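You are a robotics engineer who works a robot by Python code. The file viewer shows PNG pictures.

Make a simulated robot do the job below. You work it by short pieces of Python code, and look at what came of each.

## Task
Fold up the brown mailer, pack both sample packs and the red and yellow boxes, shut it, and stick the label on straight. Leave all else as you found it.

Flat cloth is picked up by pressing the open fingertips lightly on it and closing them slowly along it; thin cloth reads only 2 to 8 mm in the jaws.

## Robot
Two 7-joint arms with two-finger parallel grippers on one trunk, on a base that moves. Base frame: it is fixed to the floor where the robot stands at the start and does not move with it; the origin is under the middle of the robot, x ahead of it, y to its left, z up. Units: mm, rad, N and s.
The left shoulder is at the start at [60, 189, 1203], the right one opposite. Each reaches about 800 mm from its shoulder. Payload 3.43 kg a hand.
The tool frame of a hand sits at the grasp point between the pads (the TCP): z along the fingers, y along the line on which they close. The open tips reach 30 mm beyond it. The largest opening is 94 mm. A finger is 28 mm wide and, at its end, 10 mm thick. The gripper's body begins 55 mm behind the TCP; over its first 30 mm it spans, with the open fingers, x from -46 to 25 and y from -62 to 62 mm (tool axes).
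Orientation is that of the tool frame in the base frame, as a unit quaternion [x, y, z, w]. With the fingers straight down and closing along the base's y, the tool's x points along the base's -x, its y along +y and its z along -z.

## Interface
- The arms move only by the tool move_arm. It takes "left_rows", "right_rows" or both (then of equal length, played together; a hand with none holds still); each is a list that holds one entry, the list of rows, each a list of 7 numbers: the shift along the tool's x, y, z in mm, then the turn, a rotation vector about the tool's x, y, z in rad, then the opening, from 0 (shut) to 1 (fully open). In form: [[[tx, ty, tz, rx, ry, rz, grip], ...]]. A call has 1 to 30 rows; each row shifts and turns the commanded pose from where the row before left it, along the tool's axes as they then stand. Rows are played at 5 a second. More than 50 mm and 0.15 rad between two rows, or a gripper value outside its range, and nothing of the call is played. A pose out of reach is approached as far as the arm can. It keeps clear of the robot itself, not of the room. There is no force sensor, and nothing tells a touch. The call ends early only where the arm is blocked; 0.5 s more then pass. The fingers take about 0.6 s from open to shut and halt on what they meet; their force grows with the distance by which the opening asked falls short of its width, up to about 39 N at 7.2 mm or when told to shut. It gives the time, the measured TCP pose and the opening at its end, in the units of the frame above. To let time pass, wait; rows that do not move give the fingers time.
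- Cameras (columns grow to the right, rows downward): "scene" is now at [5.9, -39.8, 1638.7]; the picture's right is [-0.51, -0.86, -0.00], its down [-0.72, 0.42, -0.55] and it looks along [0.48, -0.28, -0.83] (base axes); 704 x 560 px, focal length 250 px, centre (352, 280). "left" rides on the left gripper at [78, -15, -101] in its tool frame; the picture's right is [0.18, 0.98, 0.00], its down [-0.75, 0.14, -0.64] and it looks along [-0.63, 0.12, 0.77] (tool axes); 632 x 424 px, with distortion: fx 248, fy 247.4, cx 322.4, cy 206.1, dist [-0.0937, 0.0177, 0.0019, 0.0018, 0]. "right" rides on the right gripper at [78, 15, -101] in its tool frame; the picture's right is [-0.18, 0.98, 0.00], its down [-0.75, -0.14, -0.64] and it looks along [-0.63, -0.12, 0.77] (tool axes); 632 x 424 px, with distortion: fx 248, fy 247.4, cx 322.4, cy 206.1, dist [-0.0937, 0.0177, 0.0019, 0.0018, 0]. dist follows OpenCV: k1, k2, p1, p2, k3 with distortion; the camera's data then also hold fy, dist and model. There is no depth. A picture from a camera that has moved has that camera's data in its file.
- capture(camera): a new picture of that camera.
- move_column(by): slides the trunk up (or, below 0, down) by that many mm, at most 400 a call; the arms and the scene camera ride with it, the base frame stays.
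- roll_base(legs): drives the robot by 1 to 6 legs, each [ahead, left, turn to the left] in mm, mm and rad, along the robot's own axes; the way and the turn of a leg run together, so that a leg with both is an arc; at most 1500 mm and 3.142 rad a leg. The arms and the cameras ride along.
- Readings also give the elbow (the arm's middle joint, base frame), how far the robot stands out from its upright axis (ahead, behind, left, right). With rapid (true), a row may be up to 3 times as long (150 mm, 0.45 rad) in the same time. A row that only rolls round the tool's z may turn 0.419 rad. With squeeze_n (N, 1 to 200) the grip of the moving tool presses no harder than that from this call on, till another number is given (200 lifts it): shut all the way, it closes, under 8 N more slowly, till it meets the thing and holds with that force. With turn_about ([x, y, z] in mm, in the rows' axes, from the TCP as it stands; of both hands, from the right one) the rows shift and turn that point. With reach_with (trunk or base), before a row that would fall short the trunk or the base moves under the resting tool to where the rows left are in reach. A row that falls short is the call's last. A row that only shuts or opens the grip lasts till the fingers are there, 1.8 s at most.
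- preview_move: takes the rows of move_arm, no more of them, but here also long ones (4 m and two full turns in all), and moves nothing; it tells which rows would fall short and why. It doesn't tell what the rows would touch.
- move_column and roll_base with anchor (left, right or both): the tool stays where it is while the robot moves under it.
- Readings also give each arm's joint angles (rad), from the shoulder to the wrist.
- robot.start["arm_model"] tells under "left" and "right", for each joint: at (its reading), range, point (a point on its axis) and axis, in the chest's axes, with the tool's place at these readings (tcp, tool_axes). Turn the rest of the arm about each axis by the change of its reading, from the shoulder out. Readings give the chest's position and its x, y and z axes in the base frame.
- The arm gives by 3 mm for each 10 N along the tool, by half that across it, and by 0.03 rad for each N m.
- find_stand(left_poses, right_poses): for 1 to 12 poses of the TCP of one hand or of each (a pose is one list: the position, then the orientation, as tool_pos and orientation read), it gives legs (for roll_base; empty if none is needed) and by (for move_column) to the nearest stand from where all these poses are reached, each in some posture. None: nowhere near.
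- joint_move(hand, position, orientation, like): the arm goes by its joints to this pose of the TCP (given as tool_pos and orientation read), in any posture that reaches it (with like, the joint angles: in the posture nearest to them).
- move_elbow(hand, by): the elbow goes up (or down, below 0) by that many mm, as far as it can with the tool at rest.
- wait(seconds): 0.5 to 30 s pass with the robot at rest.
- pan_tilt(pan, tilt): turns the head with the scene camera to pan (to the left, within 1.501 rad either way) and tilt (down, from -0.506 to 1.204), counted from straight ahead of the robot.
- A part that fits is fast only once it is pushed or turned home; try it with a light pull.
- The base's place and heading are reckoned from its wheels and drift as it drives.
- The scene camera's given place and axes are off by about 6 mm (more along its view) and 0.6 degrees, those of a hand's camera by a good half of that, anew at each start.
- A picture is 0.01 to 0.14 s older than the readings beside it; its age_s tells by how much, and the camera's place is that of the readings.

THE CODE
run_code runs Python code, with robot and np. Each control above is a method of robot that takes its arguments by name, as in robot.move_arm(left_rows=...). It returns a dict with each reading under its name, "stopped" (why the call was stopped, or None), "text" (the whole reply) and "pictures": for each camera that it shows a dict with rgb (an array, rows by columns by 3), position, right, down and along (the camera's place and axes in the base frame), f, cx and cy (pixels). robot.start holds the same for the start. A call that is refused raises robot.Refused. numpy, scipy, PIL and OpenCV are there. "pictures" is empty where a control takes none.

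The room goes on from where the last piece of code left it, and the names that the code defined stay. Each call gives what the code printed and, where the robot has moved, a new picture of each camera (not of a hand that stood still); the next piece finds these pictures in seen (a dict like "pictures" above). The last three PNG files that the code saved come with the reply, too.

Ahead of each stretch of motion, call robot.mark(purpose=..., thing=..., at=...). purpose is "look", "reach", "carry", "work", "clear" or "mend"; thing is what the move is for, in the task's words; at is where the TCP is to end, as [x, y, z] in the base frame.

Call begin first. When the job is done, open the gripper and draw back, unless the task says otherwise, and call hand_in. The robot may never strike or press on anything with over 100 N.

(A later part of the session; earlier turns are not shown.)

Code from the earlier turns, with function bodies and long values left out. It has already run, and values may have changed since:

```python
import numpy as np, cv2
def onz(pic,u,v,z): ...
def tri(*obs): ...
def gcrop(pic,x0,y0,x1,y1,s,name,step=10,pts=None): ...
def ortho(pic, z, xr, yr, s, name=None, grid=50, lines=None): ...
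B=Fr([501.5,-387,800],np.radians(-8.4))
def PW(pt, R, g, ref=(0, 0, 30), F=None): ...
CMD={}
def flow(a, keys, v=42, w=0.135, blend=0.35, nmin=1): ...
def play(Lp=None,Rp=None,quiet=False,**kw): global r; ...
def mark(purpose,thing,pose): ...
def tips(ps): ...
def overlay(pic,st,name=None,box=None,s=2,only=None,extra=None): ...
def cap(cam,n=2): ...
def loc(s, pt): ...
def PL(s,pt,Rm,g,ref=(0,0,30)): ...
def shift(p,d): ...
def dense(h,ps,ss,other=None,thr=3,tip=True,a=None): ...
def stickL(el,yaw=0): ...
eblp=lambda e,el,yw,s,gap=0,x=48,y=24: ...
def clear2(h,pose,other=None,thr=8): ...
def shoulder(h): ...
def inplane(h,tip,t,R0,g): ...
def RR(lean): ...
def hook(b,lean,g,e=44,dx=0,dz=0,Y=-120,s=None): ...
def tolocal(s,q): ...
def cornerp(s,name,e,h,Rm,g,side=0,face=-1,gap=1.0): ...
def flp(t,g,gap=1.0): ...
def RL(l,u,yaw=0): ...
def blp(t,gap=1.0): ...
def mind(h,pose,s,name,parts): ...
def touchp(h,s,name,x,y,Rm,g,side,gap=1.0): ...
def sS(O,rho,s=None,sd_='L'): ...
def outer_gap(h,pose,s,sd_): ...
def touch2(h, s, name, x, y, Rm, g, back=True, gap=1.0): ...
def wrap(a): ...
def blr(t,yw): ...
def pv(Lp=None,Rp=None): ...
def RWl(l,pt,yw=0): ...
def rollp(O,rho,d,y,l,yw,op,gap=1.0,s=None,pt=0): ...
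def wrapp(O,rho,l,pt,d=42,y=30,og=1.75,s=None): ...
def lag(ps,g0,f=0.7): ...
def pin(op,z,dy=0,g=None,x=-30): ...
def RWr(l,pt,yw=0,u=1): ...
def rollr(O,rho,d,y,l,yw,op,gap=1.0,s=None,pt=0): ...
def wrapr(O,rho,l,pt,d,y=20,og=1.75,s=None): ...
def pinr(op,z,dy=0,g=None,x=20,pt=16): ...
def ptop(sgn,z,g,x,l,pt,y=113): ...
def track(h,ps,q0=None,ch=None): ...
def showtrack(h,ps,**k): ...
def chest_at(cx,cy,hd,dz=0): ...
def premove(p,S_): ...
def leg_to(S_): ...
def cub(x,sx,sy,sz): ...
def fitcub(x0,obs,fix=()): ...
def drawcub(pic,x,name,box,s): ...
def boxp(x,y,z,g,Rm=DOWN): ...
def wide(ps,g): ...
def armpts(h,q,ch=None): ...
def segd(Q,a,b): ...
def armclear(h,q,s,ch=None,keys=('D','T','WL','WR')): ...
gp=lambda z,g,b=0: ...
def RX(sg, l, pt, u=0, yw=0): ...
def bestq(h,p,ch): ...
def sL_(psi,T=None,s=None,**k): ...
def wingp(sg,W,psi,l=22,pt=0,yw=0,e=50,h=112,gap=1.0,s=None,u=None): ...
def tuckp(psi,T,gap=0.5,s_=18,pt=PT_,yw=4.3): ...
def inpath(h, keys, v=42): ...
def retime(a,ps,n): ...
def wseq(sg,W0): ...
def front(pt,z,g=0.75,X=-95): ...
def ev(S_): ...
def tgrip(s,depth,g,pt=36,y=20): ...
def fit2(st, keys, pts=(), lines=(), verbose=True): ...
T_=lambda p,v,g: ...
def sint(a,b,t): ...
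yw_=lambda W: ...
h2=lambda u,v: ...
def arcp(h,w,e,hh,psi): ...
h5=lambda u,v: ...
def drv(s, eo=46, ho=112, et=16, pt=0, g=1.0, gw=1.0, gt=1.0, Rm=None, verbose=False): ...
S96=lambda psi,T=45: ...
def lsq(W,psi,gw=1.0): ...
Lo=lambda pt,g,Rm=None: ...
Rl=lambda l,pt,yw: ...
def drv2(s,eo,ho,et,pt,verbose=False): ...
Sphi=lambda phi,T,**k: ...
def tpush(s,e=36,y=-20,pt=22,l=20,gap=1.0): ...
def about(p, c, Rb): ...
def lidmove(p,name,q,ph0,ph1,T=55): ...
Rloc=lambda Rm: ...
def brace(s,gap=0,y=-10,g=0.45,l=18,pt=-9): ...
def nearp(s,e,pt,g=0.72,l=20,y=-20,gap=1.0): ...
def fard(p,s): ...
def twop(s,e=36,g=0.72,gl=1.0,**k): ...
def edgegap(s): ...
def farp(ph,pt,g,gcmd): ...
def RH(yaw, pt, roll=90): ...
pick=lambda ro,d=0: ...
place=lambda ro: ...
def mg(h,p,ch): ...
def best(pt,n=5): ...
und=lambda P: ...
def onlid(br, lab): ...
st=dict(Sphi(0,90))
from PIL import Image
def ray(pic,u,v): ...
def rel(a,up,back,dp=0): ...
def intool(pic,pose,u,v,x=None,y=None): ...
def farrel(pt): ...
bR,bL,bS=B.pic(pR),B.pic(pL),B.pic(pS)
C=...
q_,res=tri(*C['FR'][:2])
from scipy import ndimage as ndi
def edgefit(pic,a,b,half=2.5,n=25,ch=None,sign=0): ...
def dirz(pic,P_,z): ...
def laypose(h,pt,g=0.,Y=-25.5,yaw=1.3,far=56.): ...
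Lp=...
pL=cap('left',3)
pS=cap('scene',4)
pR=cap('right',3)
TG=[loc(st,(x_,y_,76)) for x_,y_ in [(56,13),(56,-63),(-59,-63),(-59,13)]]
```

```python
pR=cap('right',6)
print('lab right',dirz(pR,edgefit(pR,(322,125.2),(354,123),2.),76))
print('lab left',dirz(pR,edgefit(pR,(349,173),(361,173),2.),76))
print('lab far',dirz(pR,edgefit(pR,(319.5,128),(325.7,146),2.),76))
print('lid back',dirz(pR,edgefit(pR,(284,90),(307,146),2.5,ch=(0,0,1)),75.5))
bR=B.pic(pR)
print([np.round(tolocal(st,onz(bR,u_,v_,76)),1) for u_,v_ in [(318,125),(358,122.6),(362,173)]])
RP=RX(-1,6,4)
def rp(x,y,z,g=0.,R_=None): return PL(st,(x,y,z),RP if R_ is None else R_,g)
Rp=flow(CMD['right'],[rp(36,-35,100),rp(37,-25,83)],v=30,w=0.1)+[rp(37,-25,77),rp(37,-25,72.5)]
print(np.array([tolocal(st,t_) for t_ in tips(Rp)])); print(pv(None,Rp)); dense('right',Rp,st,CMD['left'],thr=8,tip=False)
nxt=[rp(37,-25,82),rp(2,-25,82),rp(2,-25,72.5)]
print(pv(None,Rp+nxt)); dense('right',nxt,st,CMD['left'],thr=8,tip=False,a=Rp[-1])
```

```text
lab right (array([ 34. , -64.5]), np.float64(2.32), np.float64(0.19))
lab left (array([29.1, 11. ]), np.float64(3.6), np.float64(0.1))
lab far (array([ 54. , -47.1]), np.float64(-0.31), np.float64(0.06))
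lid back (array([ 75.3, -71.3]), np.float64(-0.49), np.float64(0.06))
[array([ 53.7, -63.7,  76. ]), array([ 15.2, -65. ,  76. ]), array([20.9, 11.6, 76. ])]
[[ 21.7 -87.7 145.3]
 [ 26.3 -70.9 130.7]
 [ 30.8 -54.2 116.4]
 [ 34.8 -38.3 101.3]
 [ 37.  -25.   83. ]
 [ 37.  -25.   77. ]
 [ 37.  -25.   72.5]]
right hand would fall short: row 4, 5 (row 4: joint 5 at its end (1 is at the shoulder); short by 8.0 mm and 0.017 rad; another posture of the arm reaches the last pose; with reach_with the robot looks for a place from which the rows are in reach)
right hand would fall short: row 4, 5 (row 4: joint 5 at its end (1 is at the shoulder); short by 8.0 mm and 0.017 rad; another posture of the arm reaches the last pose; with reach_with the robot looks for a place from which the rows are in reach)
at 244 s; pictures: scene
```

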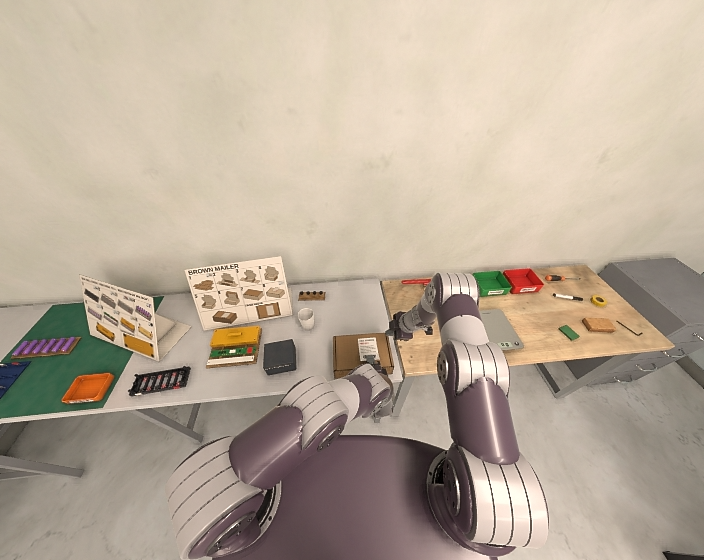

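```python
for l_,p_ in [(6,8),(6,12),(10,8),(10,12),(14,8),(14,12),(3,14),(0,14),(6,16)]:
    RP=RX(-1,l_,p_)
    Rp=flow(CMD['right'],[rp(36,-35,100),rp(37,-25,83)],v=30,w=0.1)+[rp(37,-25,77),rp(37,-25,72.5)]
    nxt=[rp(37,-25,82),rp(2,-25,82),rp(2,-25,72.5)]
    n2=[rp(2,-25,85),rp(-40,-25,85),rp(-40,-25,72),rp(40,-5,72),rp(40,-45,72)]
    print(l_,p_,pv(None,Rp+nxt+n2)[:110]); dense('right',Rp+nxt,st,CMD['left'],thr=8,tip=False)
```

```text
6 8 right hand would fall short: row 4, 5, 6, 7, 13, 14 (row 4: joint 5 at its end (1 is at the shoulder); short b
6 12 right hand would fall short: row 5, 6, 13 (row 5: joint 5 at its end (1 is at the shoulder); short by 5.0 mm a
10 8 every row is in reach
10 12 every row is in reach
14 8 every row is in reach
14 12 every row is in reach
3 14 right hand would fall short: row 4, 5, 6, 7, 8, 9, 10, 11, 14 (row 4: joint 5 at its end (1 is at the shoulder
0 14 right hand would fall short: row 4, 5, 6, 7, 8, 9, 10, 11, 12, 13, 14, 15 (row 4: joint 5 at its end (1 is at 
6 16 every row is in reach
 row 7 {'HAND body/body': 19.0}
 row 8 {'HAND body/body': 16.0}
at 244 s; pictures: scene
```

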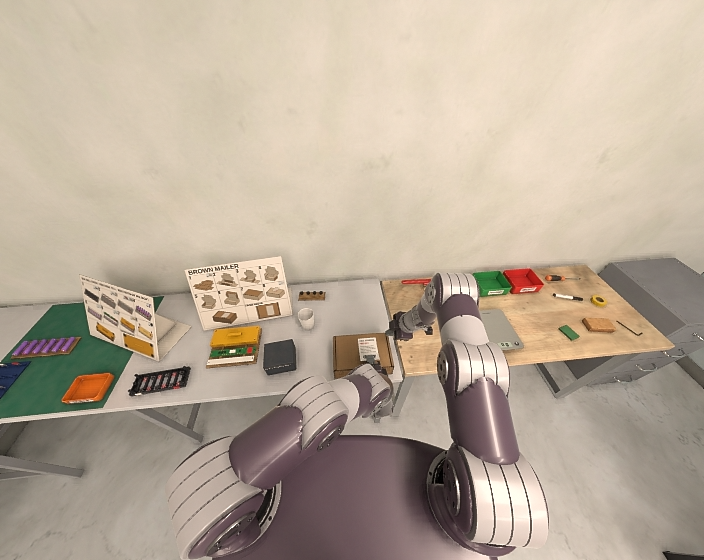

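```python
RP=RX(-1,12,9)
Rp=flow(CMD['right'],[rp(39,-30,103),rp(40,-20,85)],v=30,w=0.1)+[rp(40,-20,80),rp(40,-20,75.5),rp(40,-20,75.5)]
print(pv(None,Rp)); dense('right',Rp,st,CMD['left'],thr=8,tip=False)
mark('work','label',Rp[-1])
play(None,Rp)
pL=cap('left',3); pS=cap('scene',4); pR=cap('right',3)
gcrop(pL,250,30,450,260,5,'a.png',10)
overlay(pR,None,'b.png',(150,0,632,300),3,extra=[TG])
```

```text
every row is in reach
left tip [-62.3  -8.1  88. ] err [ 0.7  0.1 -1.6] rot [ 0.3 -0.  -0.2] w 0.0 q [-0.881, 1.621, 0.475, 0.885, 1.052, -1.033, -1.73]
right tip [20.2 -6.  78.2] err [ 1.2 -2.1  2.7] rot [-0.1  0.1 -0.1] w 0.2 q [-0.173, 1.744, -0.202, 1.025, -2.686, -0.438, 1.285]
t 246.1 chest z 1370.7 stopped None
at 246 s; pictures: scene, right, a.png, b.png
```

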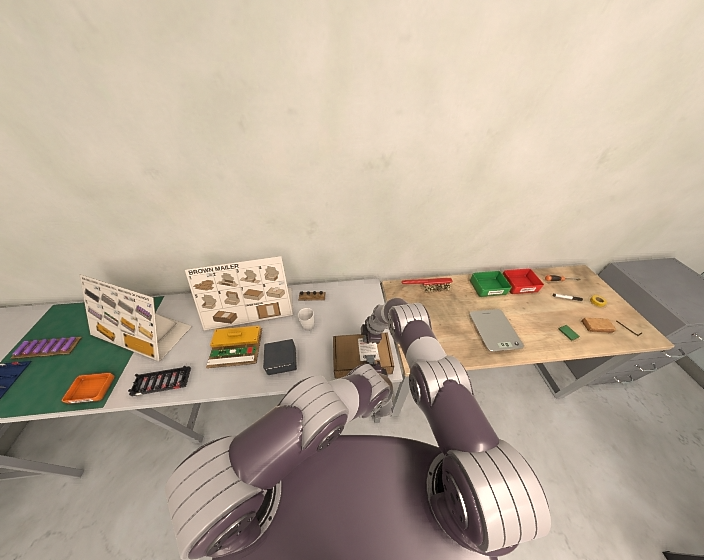

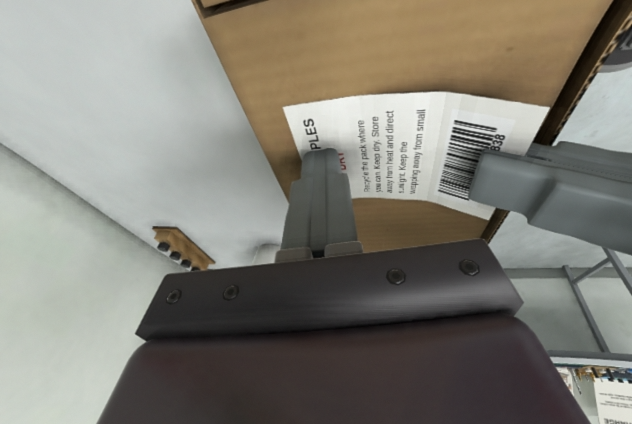

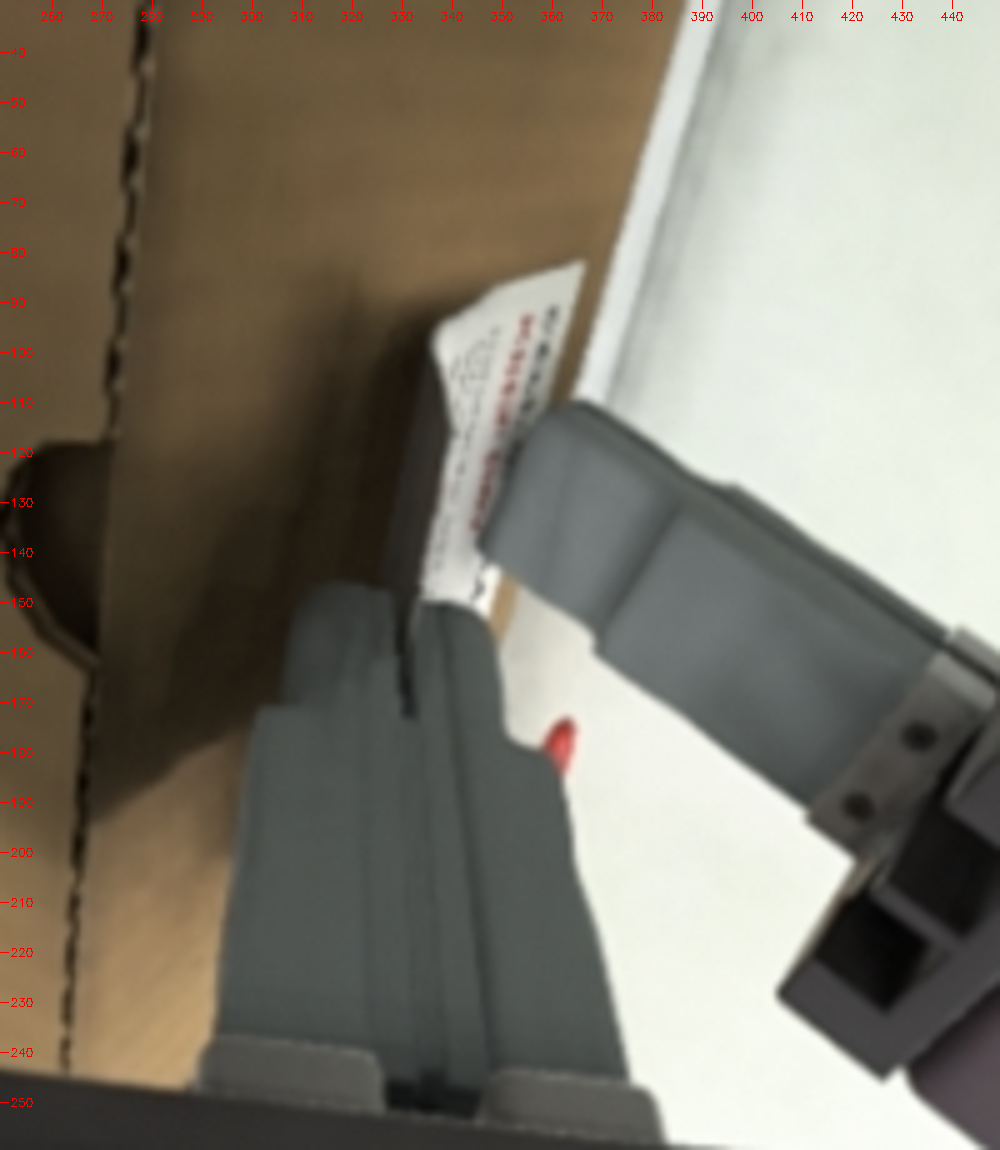

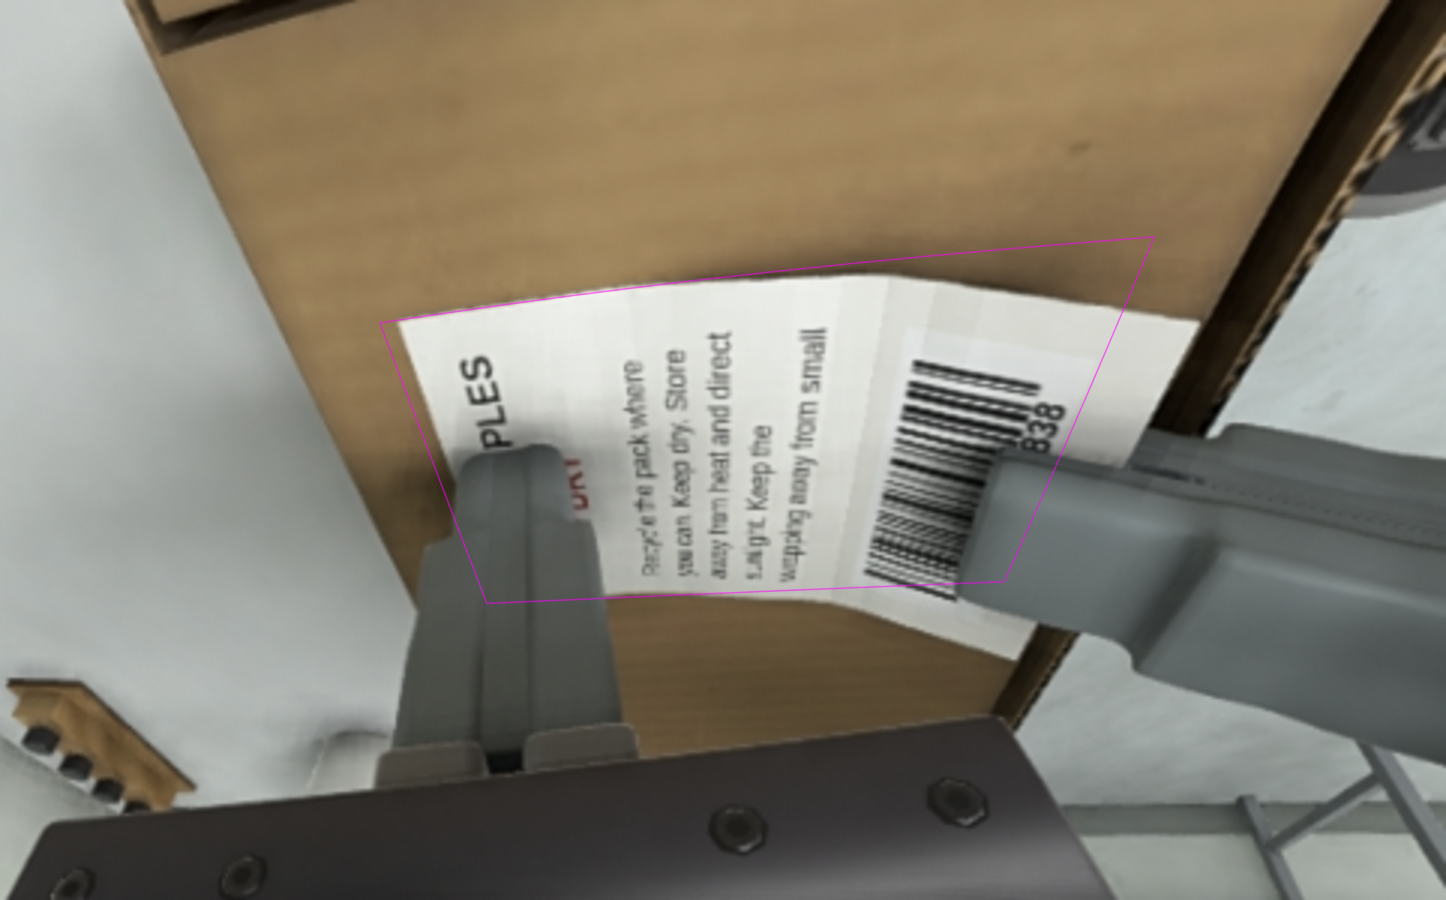

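```python
a0=CMD['left']
e1=T_(a0,(0,2,0),0.04); e2=T_(a0,(0,4,0),0.10)
e3=shift(e2,(-12,0,3)); e4=shift(e2,(-27,0,8)); e4=(e4[0],e4[1],0.12)
e5=shift(e2,(-42,25,32)); e5=(e5[0],e5[1],0.25)
park=PW((-135,190,185),RH(-20,62,90),1.0)
Lp=[e1,e2,e2,e3,e4]+flow(e4,[e5,park],v=36,w=0.1)
print(np.array([tolocal(st,t_) for t_ in tips(Lp)])); print(pv(Lp)); dense('left',Lp,st,CMD['right'],thr=3)
```

```text
[[ -41.1  -25.5   91.4]
 [ -40.2  -25.5   93.2]
 [ -40.2  -25.5   93.2]
 [ -52.2  -25.6   96.2]
 [ -67.2  -25.8  101.2]
 [ -79.7   -2.9  120.9]
 [ -87.4   24.5  134. ]
 [ -93.1   53.9  144.2]
 [ -98.8   83.3  154.4]
 [-104.7  112.7  164.6]
 [-110.7  142.2  174.8]
 [-116.7  171.7  185. ]]
every row is in reach
at 246 s; pictures: scene
```

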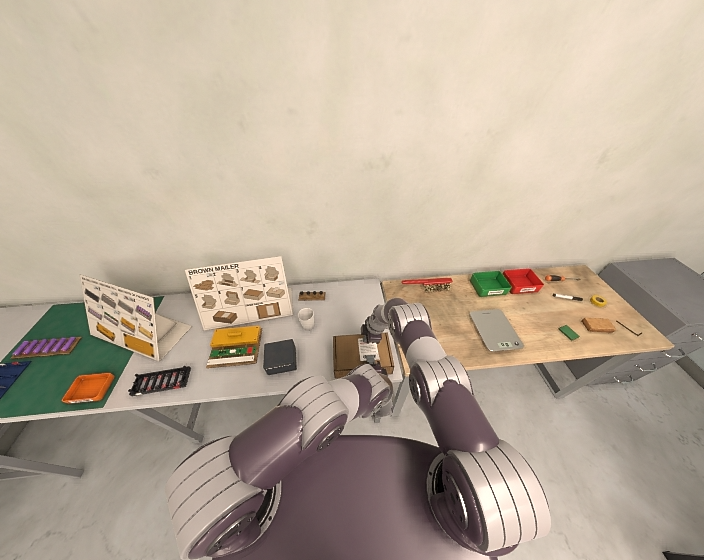

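```python
e4=shift(e2,(-30,0,8)); e4=(e4[0],e4[1],0.12)
Lp=[e1,e2,e2,e3,shift(e2,(-22,0,5.5)),e4]
print(pv(Lp))
mark('clear','label',e4)
play(Lp)
pL=cap('left',3); pS=cap('scene',4); pR=cap('right',3)
gcrop(pL,250,30,450,260,5,'a.png',10)
overlay(pR,None,'b.png',(150,0,632,300),3,extra=[TG])
```

```text
every row is in reach
left tip [-91.   -8.7  99.8] err [ 0.2 -0.4 -1.3] rot [-0.1  0.1 -0.3] w 11.7 q [-0.949, 1.532, 0.541, 0.977, 1.086, -1.072, -1.656]
right tip [20.2 -5.9 78.1] err [ 1.2 -2.   2.6] rot [-0.1  0.1 -0.1] w 0.2 q [-0.173, 1.744, -0.202, 1.023, -2.688, -0.44, 1.285]
t 248.6 chest z 1370.7 stopped None
at 249 s; pictures: scene, left, a.png, b.png
```

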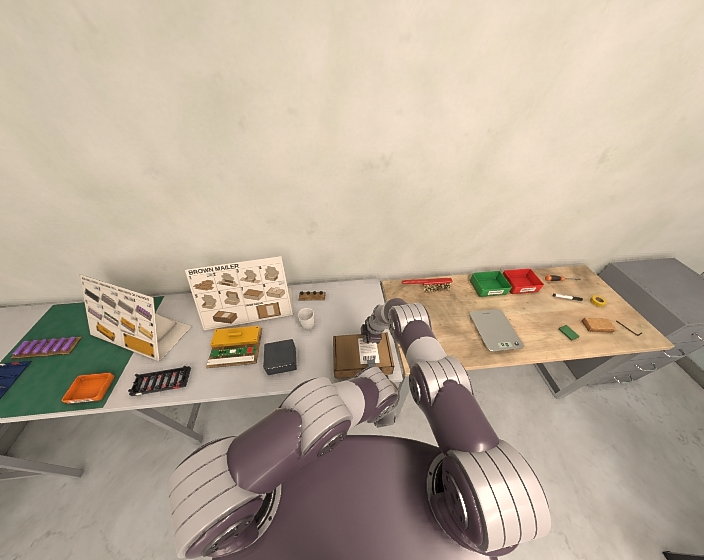

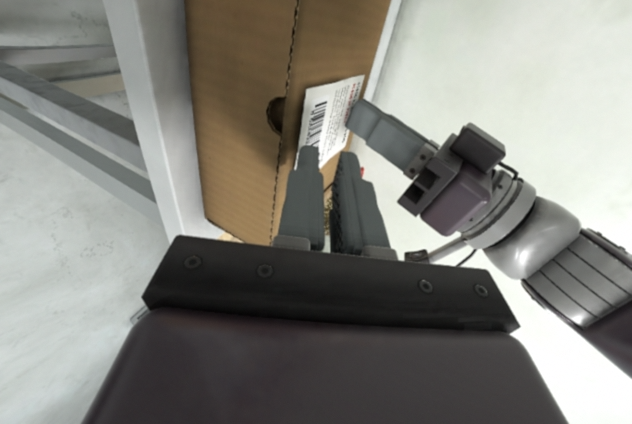

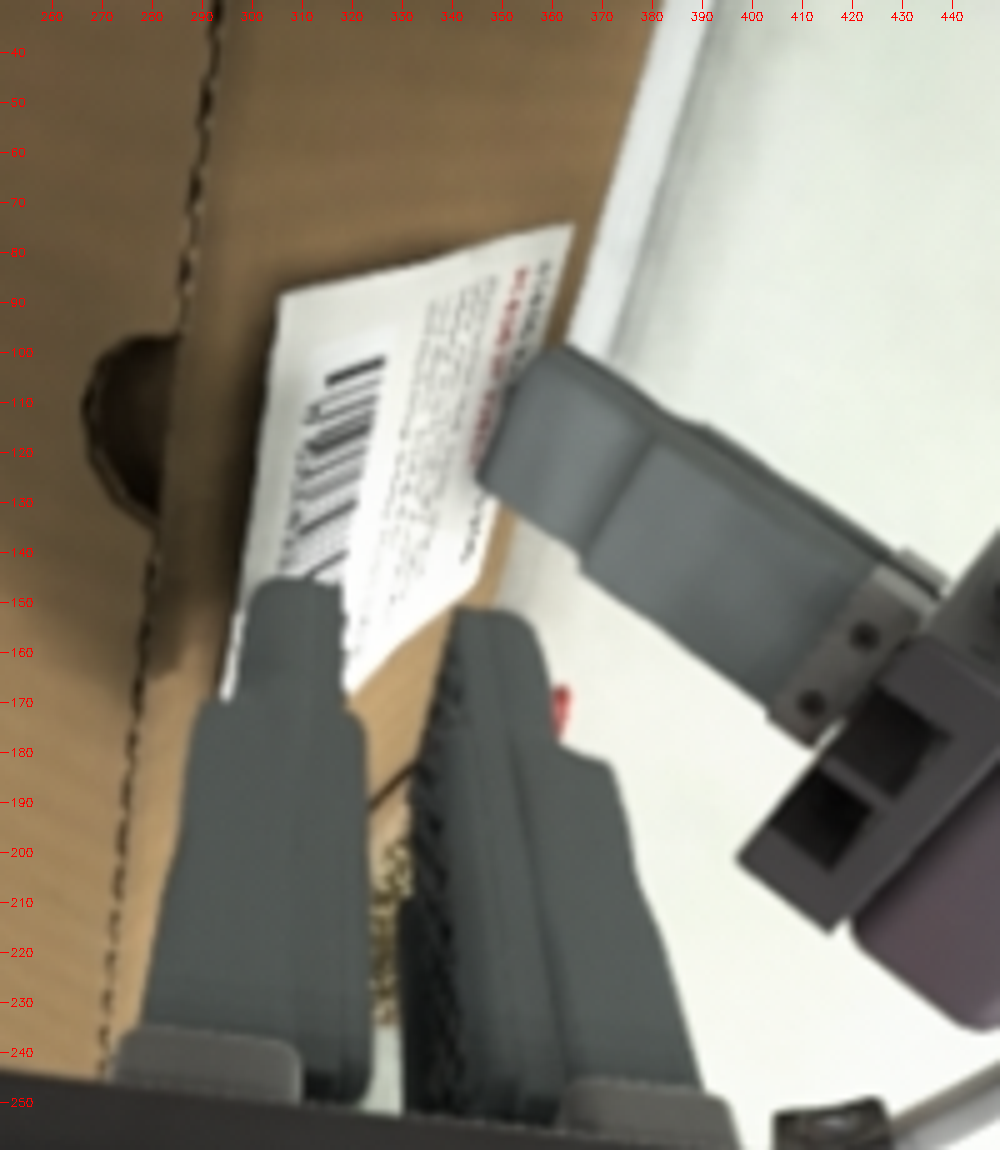

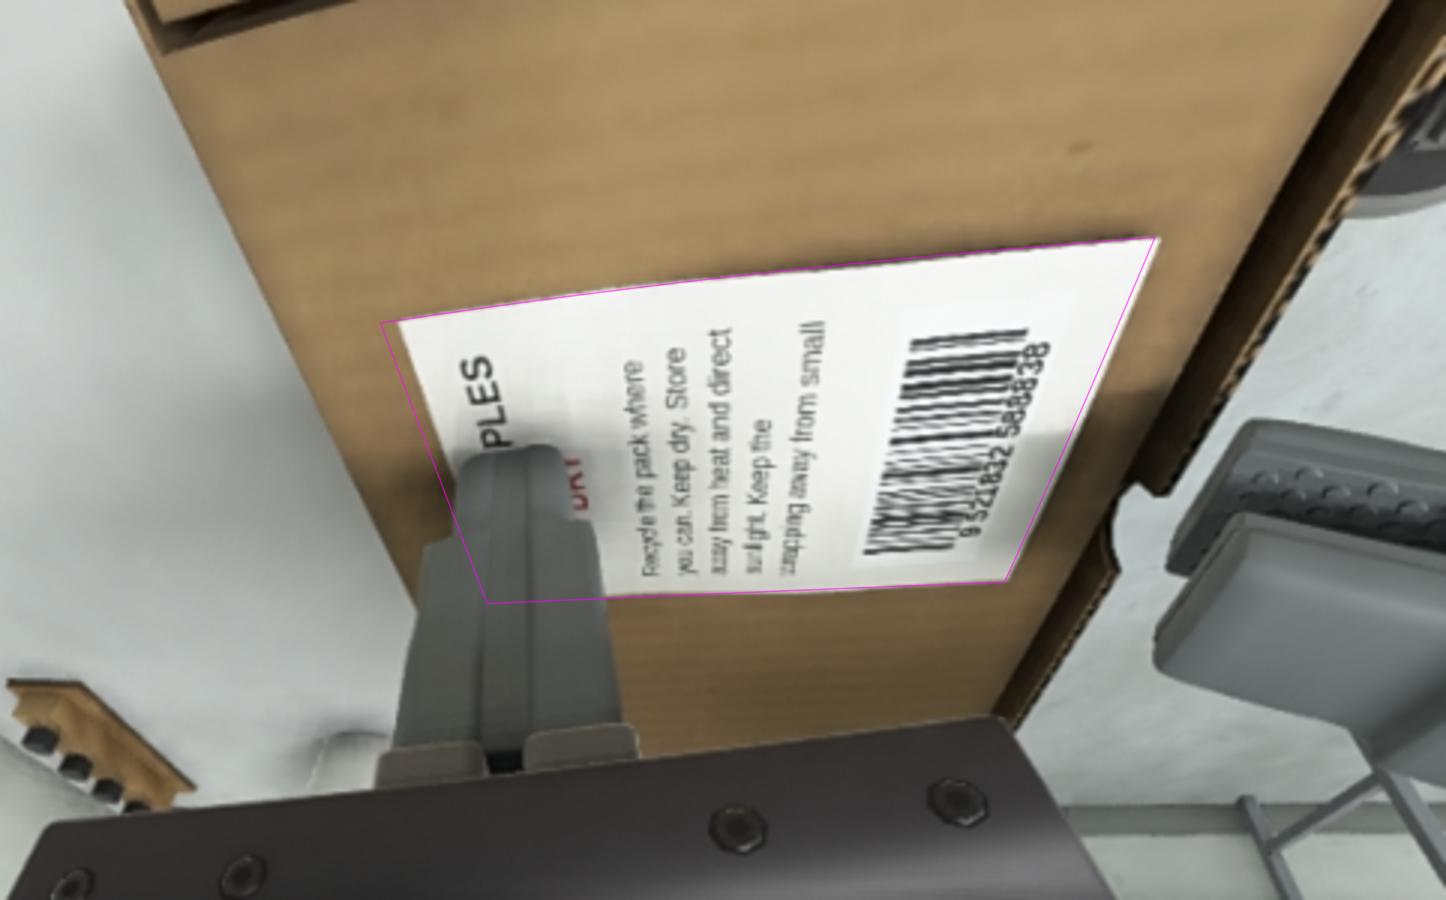

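```python
e5=shift(e4,(-10,28,26)); e5=(e5[0],e5[1],0.25)
Lp=flow(CMD['left'],[e5,park],v=36,w=0.1)
def dab(x,y,z=75.): return [rp(x,y,83),rp(x,y,77.5),rp(x,y,z),rp(x,y,z),rp(x,y,84)]
Rp=[rp(40,-20,84),rp(20,-20,87)]+dab(3,-19)+[rp(-17,-19,87)]+dab(-36,-19)[:-1]
print(len(Lp),len(Rp)); print(pv(Lp,Rp)); dense('right',Rp,st,Lp,thr=8,tip=False); dense('left',Lp,st,Rp,thr=5)
mark('work','label',Rp[-1])
play(Lp,Rp)
pL=cap('left',3); pS=cap('scene',4); pR=cap('right',3)
gcrop(pL,150,30,500,260,4,'a.png',10)
overlay(pR,None,'b.png',(50,0,532,300),3,extra=[TG])
```

```text
7 12
every row is in reach
left tip [-135.1  190.1  183.2] err [-0.1  0.1 -1.8] rot [-0.2  0.2  0.2] w 93.7 q [-0.07, 1.033, 1.058, 1.599, -0.166, -1.618, -1.665]
right tip [-56.2  -1.7  76.9] err [0.7 0.2 1.9] rot [-0.2 -0.  -0.1] w 0.2 q [-0.192, 1.457, 0.093, 1.346, -1.899, -0.195, 0.485]
t 251.1 chest z 1372.4 stopped None
at 251 s; pictures: scene, right, left, a.png, b.png
```

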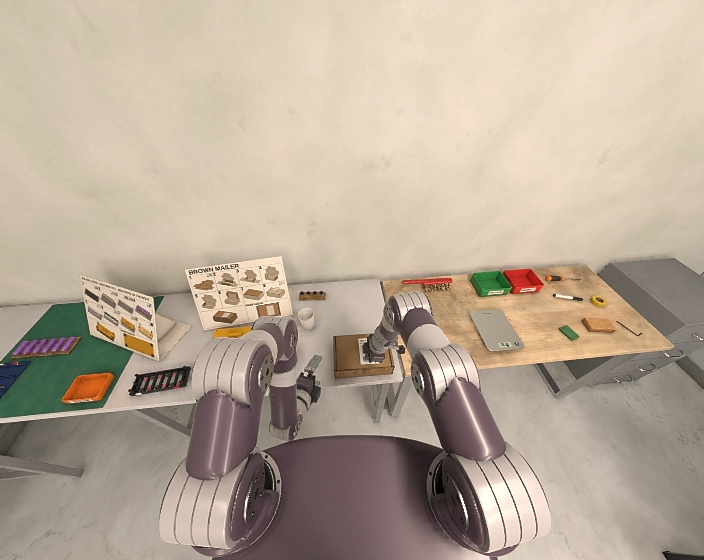

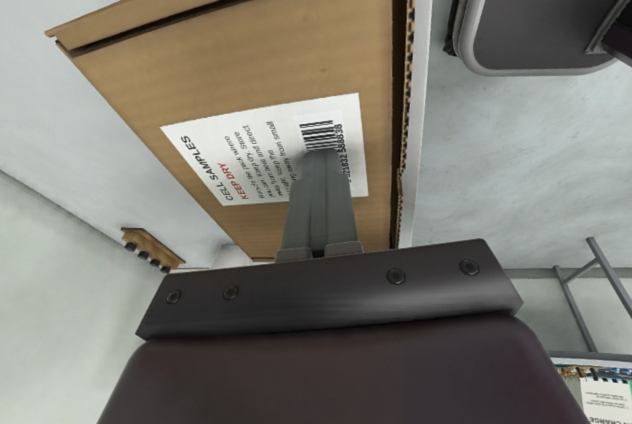

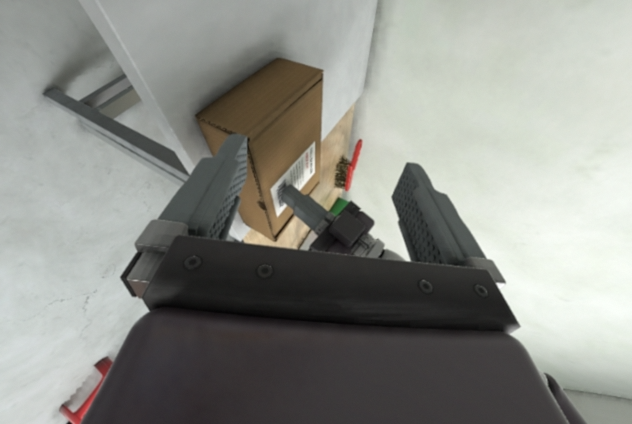

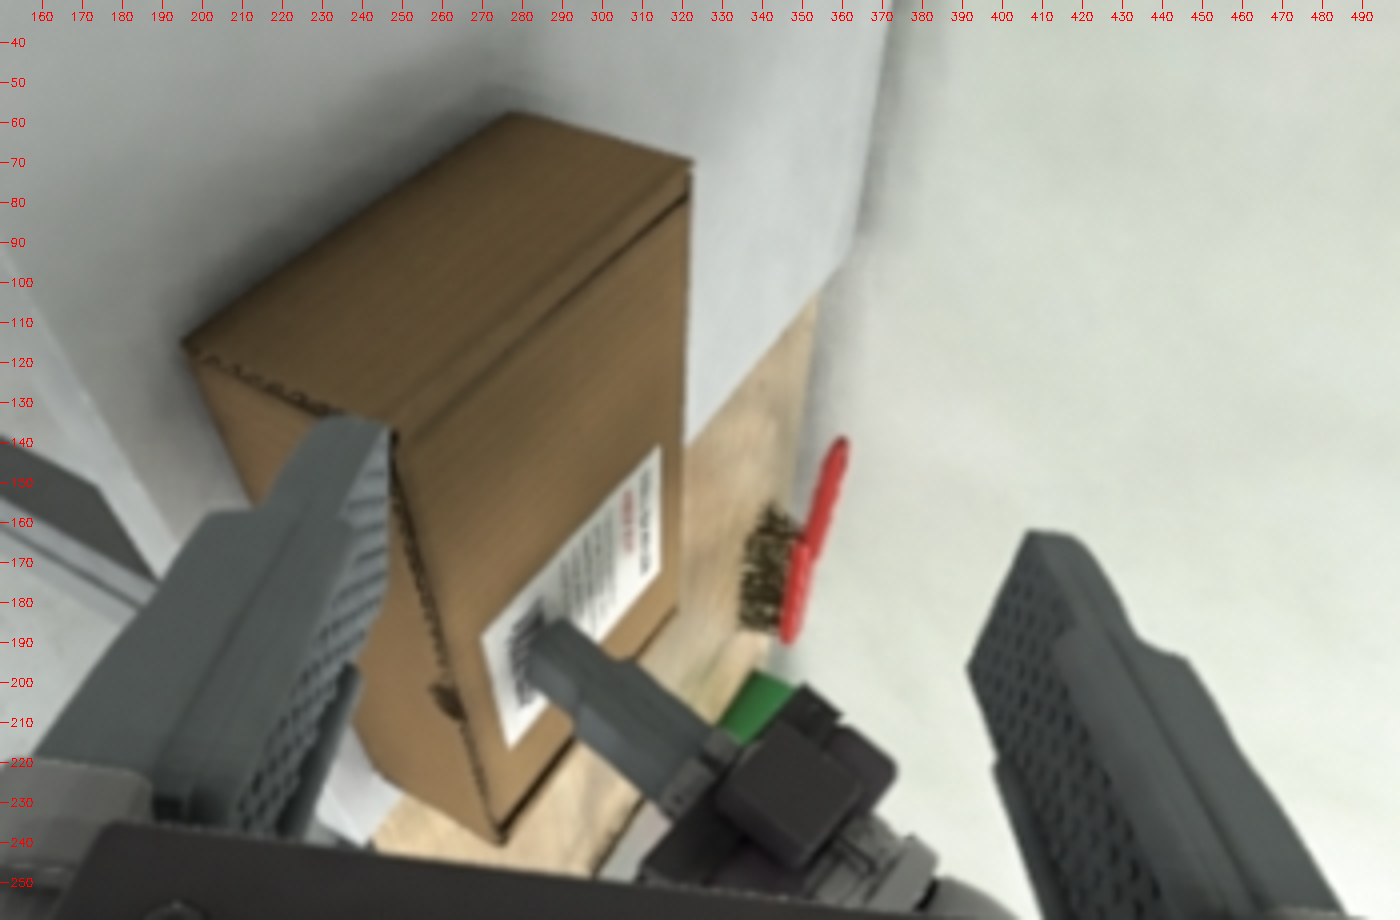

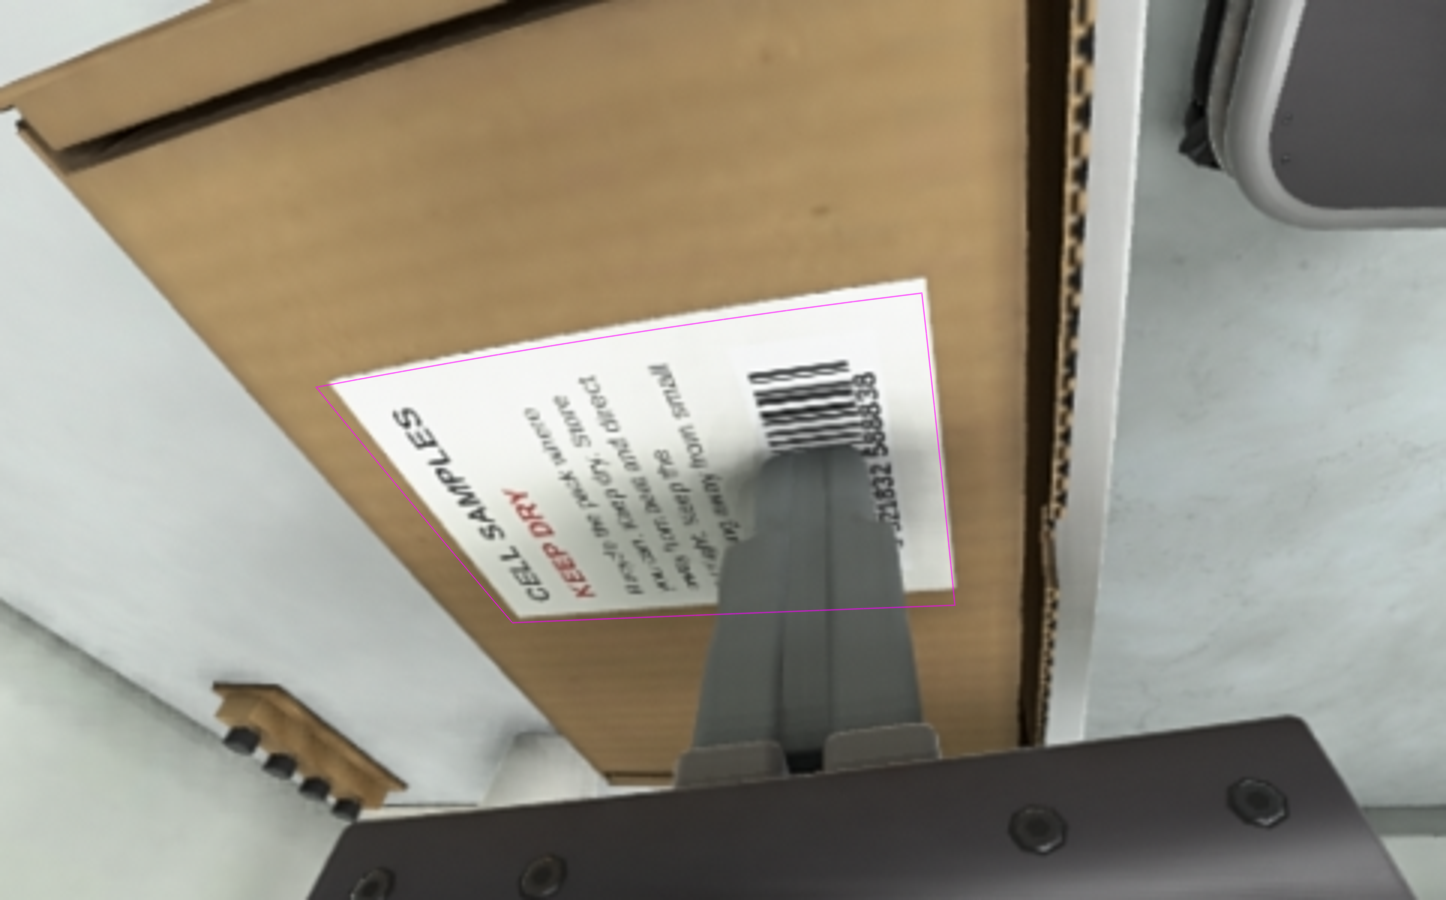

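```python
def dab2(x,y,z): return [rp(x,y,82.5),rp(x,y,z+0.5),rp(x,y,z),rp(x,y,z),rp(x,y,82.5)]
def hop(a,b): return [rp((a[0]+b[0])/2,(a[1]+b[1])/2,87)]
pts_=[(-40,3,74.5),(2,3,74.8),(42,3,75.2),(42,-45,75.2),(2,-45,74.8),(-40,-45,74.5)]
Rp=[rp(-36,-19,83)];prev=(-36,-19)
for q_ in pts_:
    Rp+=hop(prev,q_)+dab2(*q_);prev=q_
print(len(Rp)); print(pv(None,Rp[:19])); print(pv(None,Rp)); dense('right',Rp,st,CMD['left'],thr=5,tip=False)
```

```text
37
every row is in reach
every row is in reach
at 251 s; pictures: scene
```

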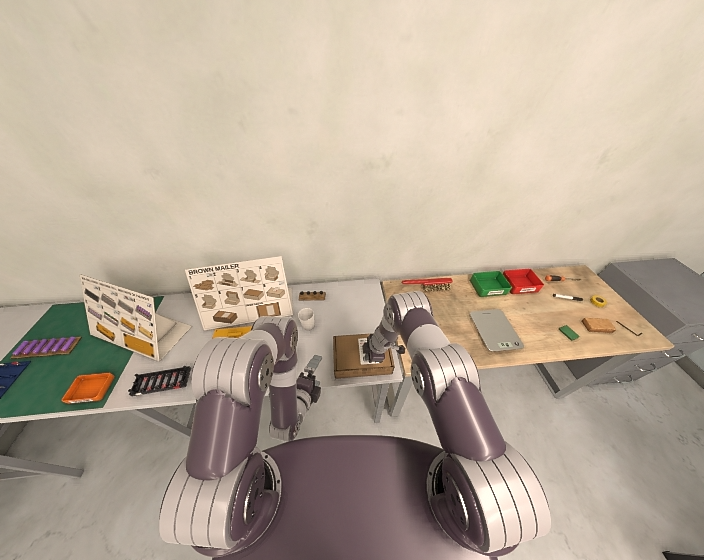

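```python
A_=Rp[:17];B_=Rp[18:]
mark('work','label',A_[-1])
play(None,A_)
pL=cap('left',3); pR=cap('right',3)
gcrop(pL,200,50,400,260,5,'a.png',10)
overlay(pR,None,'b.png',(150,0,632,300),3,extra=[TG])
```

```text
left tip [-134.8  190.7  183.8] err [ 0.2  0.7 -1.2] rot [-0.2  0.2  0.2] w 93.7 q [-0.07, 1.033, 1.056, 1.597, -0.166, -1.618, -1.665]
right tip [22.6 18.1 78.8] err [ 1.4 -0.9  3.6] rot [-0.3  0.2 -0.1] w 0.2 q [-0.218, 1.775, -0.227, 0.983, -2.728, -0.461, 1.372]
t 254.8 chest z 1370.8 stopped None
at 255 s; pictures: scene, right, a.png, b.png
```

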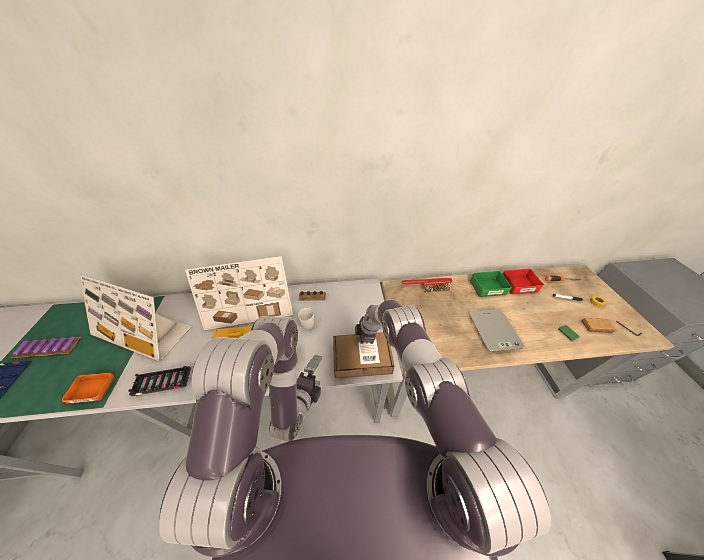

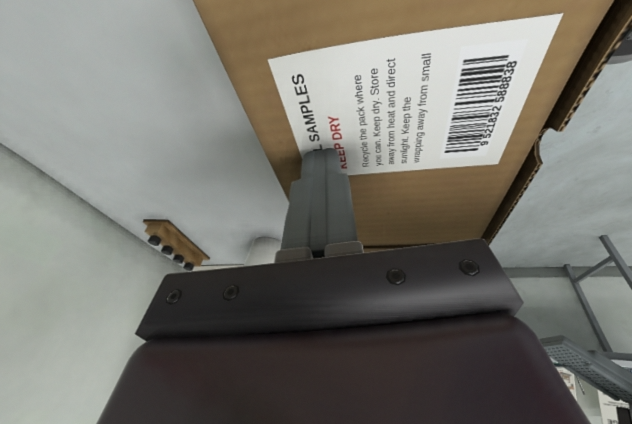

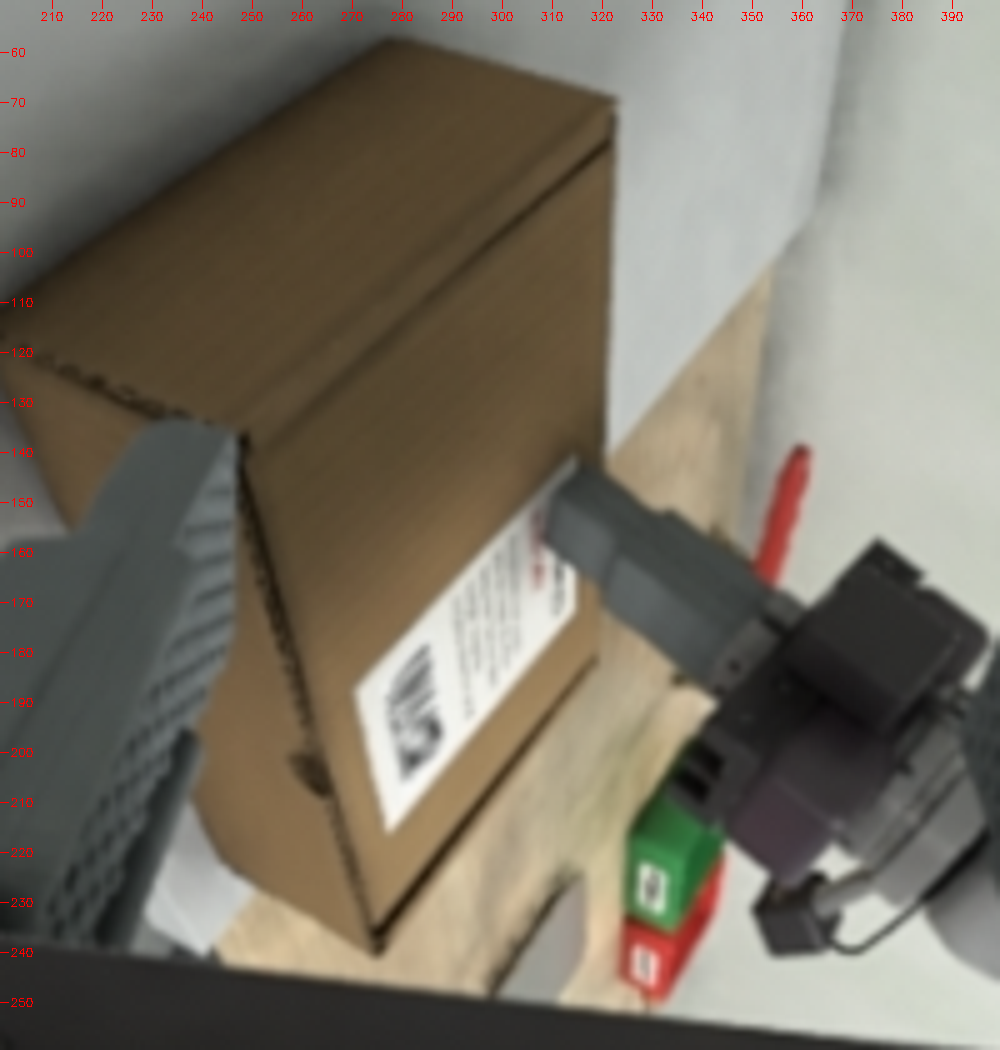

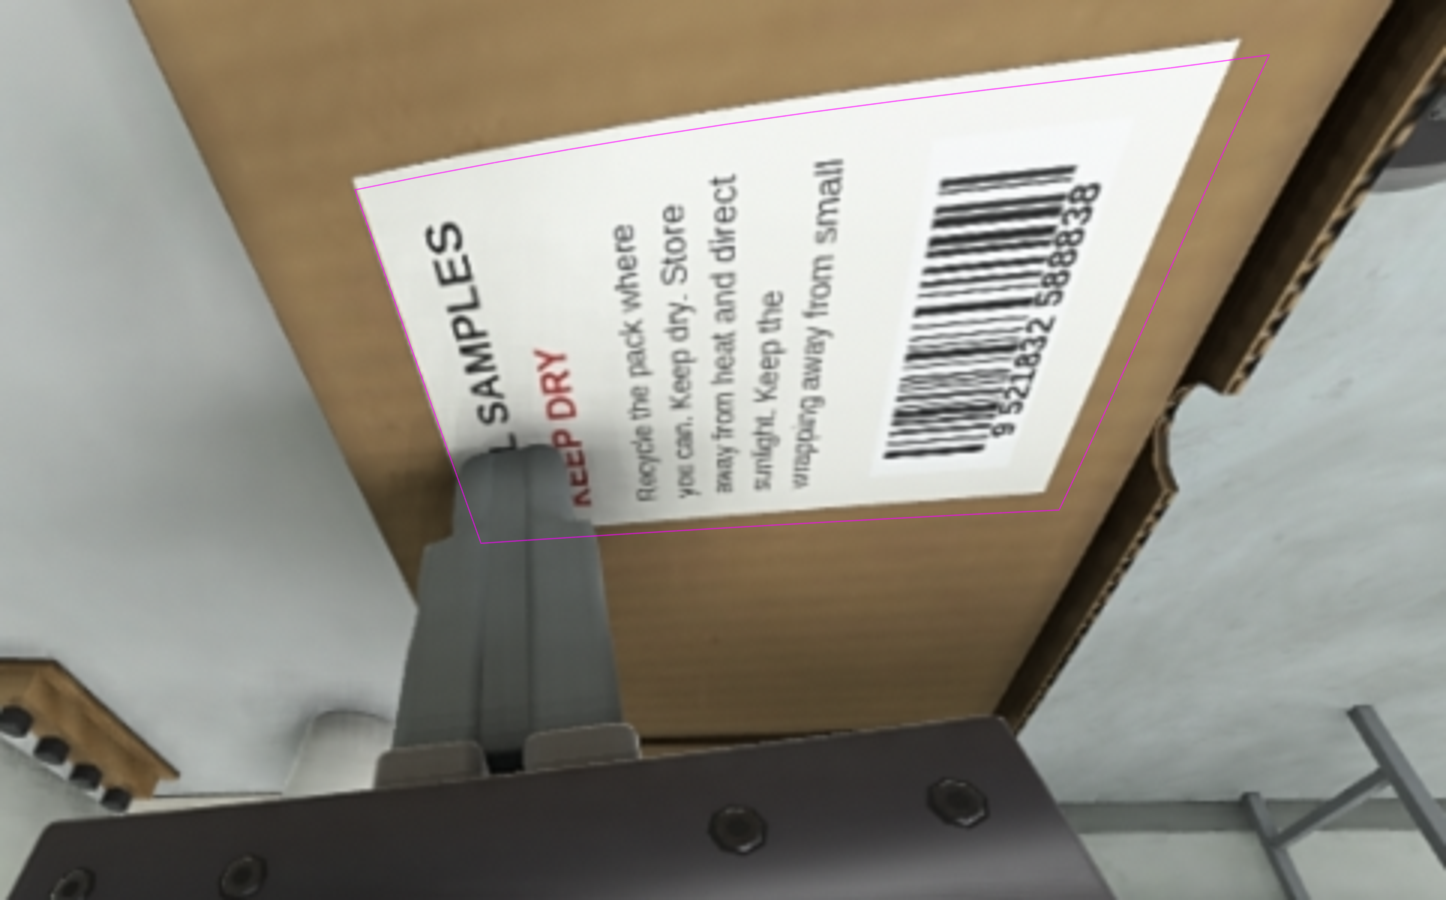

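```python
mark('work','label',B_[-2])
play(None,B_[:-2],quiet=False)
endR=PW((-30,-95,215),RX(-1,20,14),1.0)
up=rp(-40,-46,92)
Rp=[rp(-40,-45,83)]+flow(rp(-40,-45,83),[rp(-38,-52,110,0.1),endR],v=36,w=0.1)
print(pv(None,Rp)); dense('right',Rp,st,CMD['left'],thr=3,tip=False)
mark('clear','label',endR)
play(None,Rp)
pL=cap('left',3); pR=cap('right',5); pS=cap('scene',6)
Image.fromarray(pR['rgb']).resize((1264,848),Image.LANCZOS).save('R.png')
ortho(B.pic(pR),75.5,(-130,90),(-130,160),4,'b.png',20)
gcrop(pS,240,290,420,400,7,'c.png',10)
```

```text
left tip [-133.5  190.5  183.1] err [ 1.5  0.4 -1.8] rot [-0.2  0.2  0.1] w 93.7 q [-0.07, 1.037, 1.026, 1.634, -0.168, -1.628, -1.667]
right tip [-61.5 -27.6  75.4] err [0.  0.2 0.9] rot [-0.2  0.3 -0.1] w 0.2 q [-0.131, 1.491, -0.016, 1.456, -1.78, -0.199, 0.3]
t 258.4 chest z 1368.1 stopped None
every row is in reach
left tip [-134.2  189.6  183.7] err [ 0.9 -0.4 -1.2] rot [-0.2  0.2  0.1] w 93.7 q [-0.07, 1.037, 1.028, 1.634, -0.168, -1.63, -1.667]
right tip [-28.7 -96.4 214.1] err [ 1.4 -1.3 -0.9] rot [-0.2  0.1  0.2] w 93.4 q [0.099, 1.159, -0.056, 1.688, -1.95, -0.407, 0.297]
t 260.0 chest z 1366.8 stopped None
at 260 s; pictures: scene, right, R.png, b.png, c.png
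```

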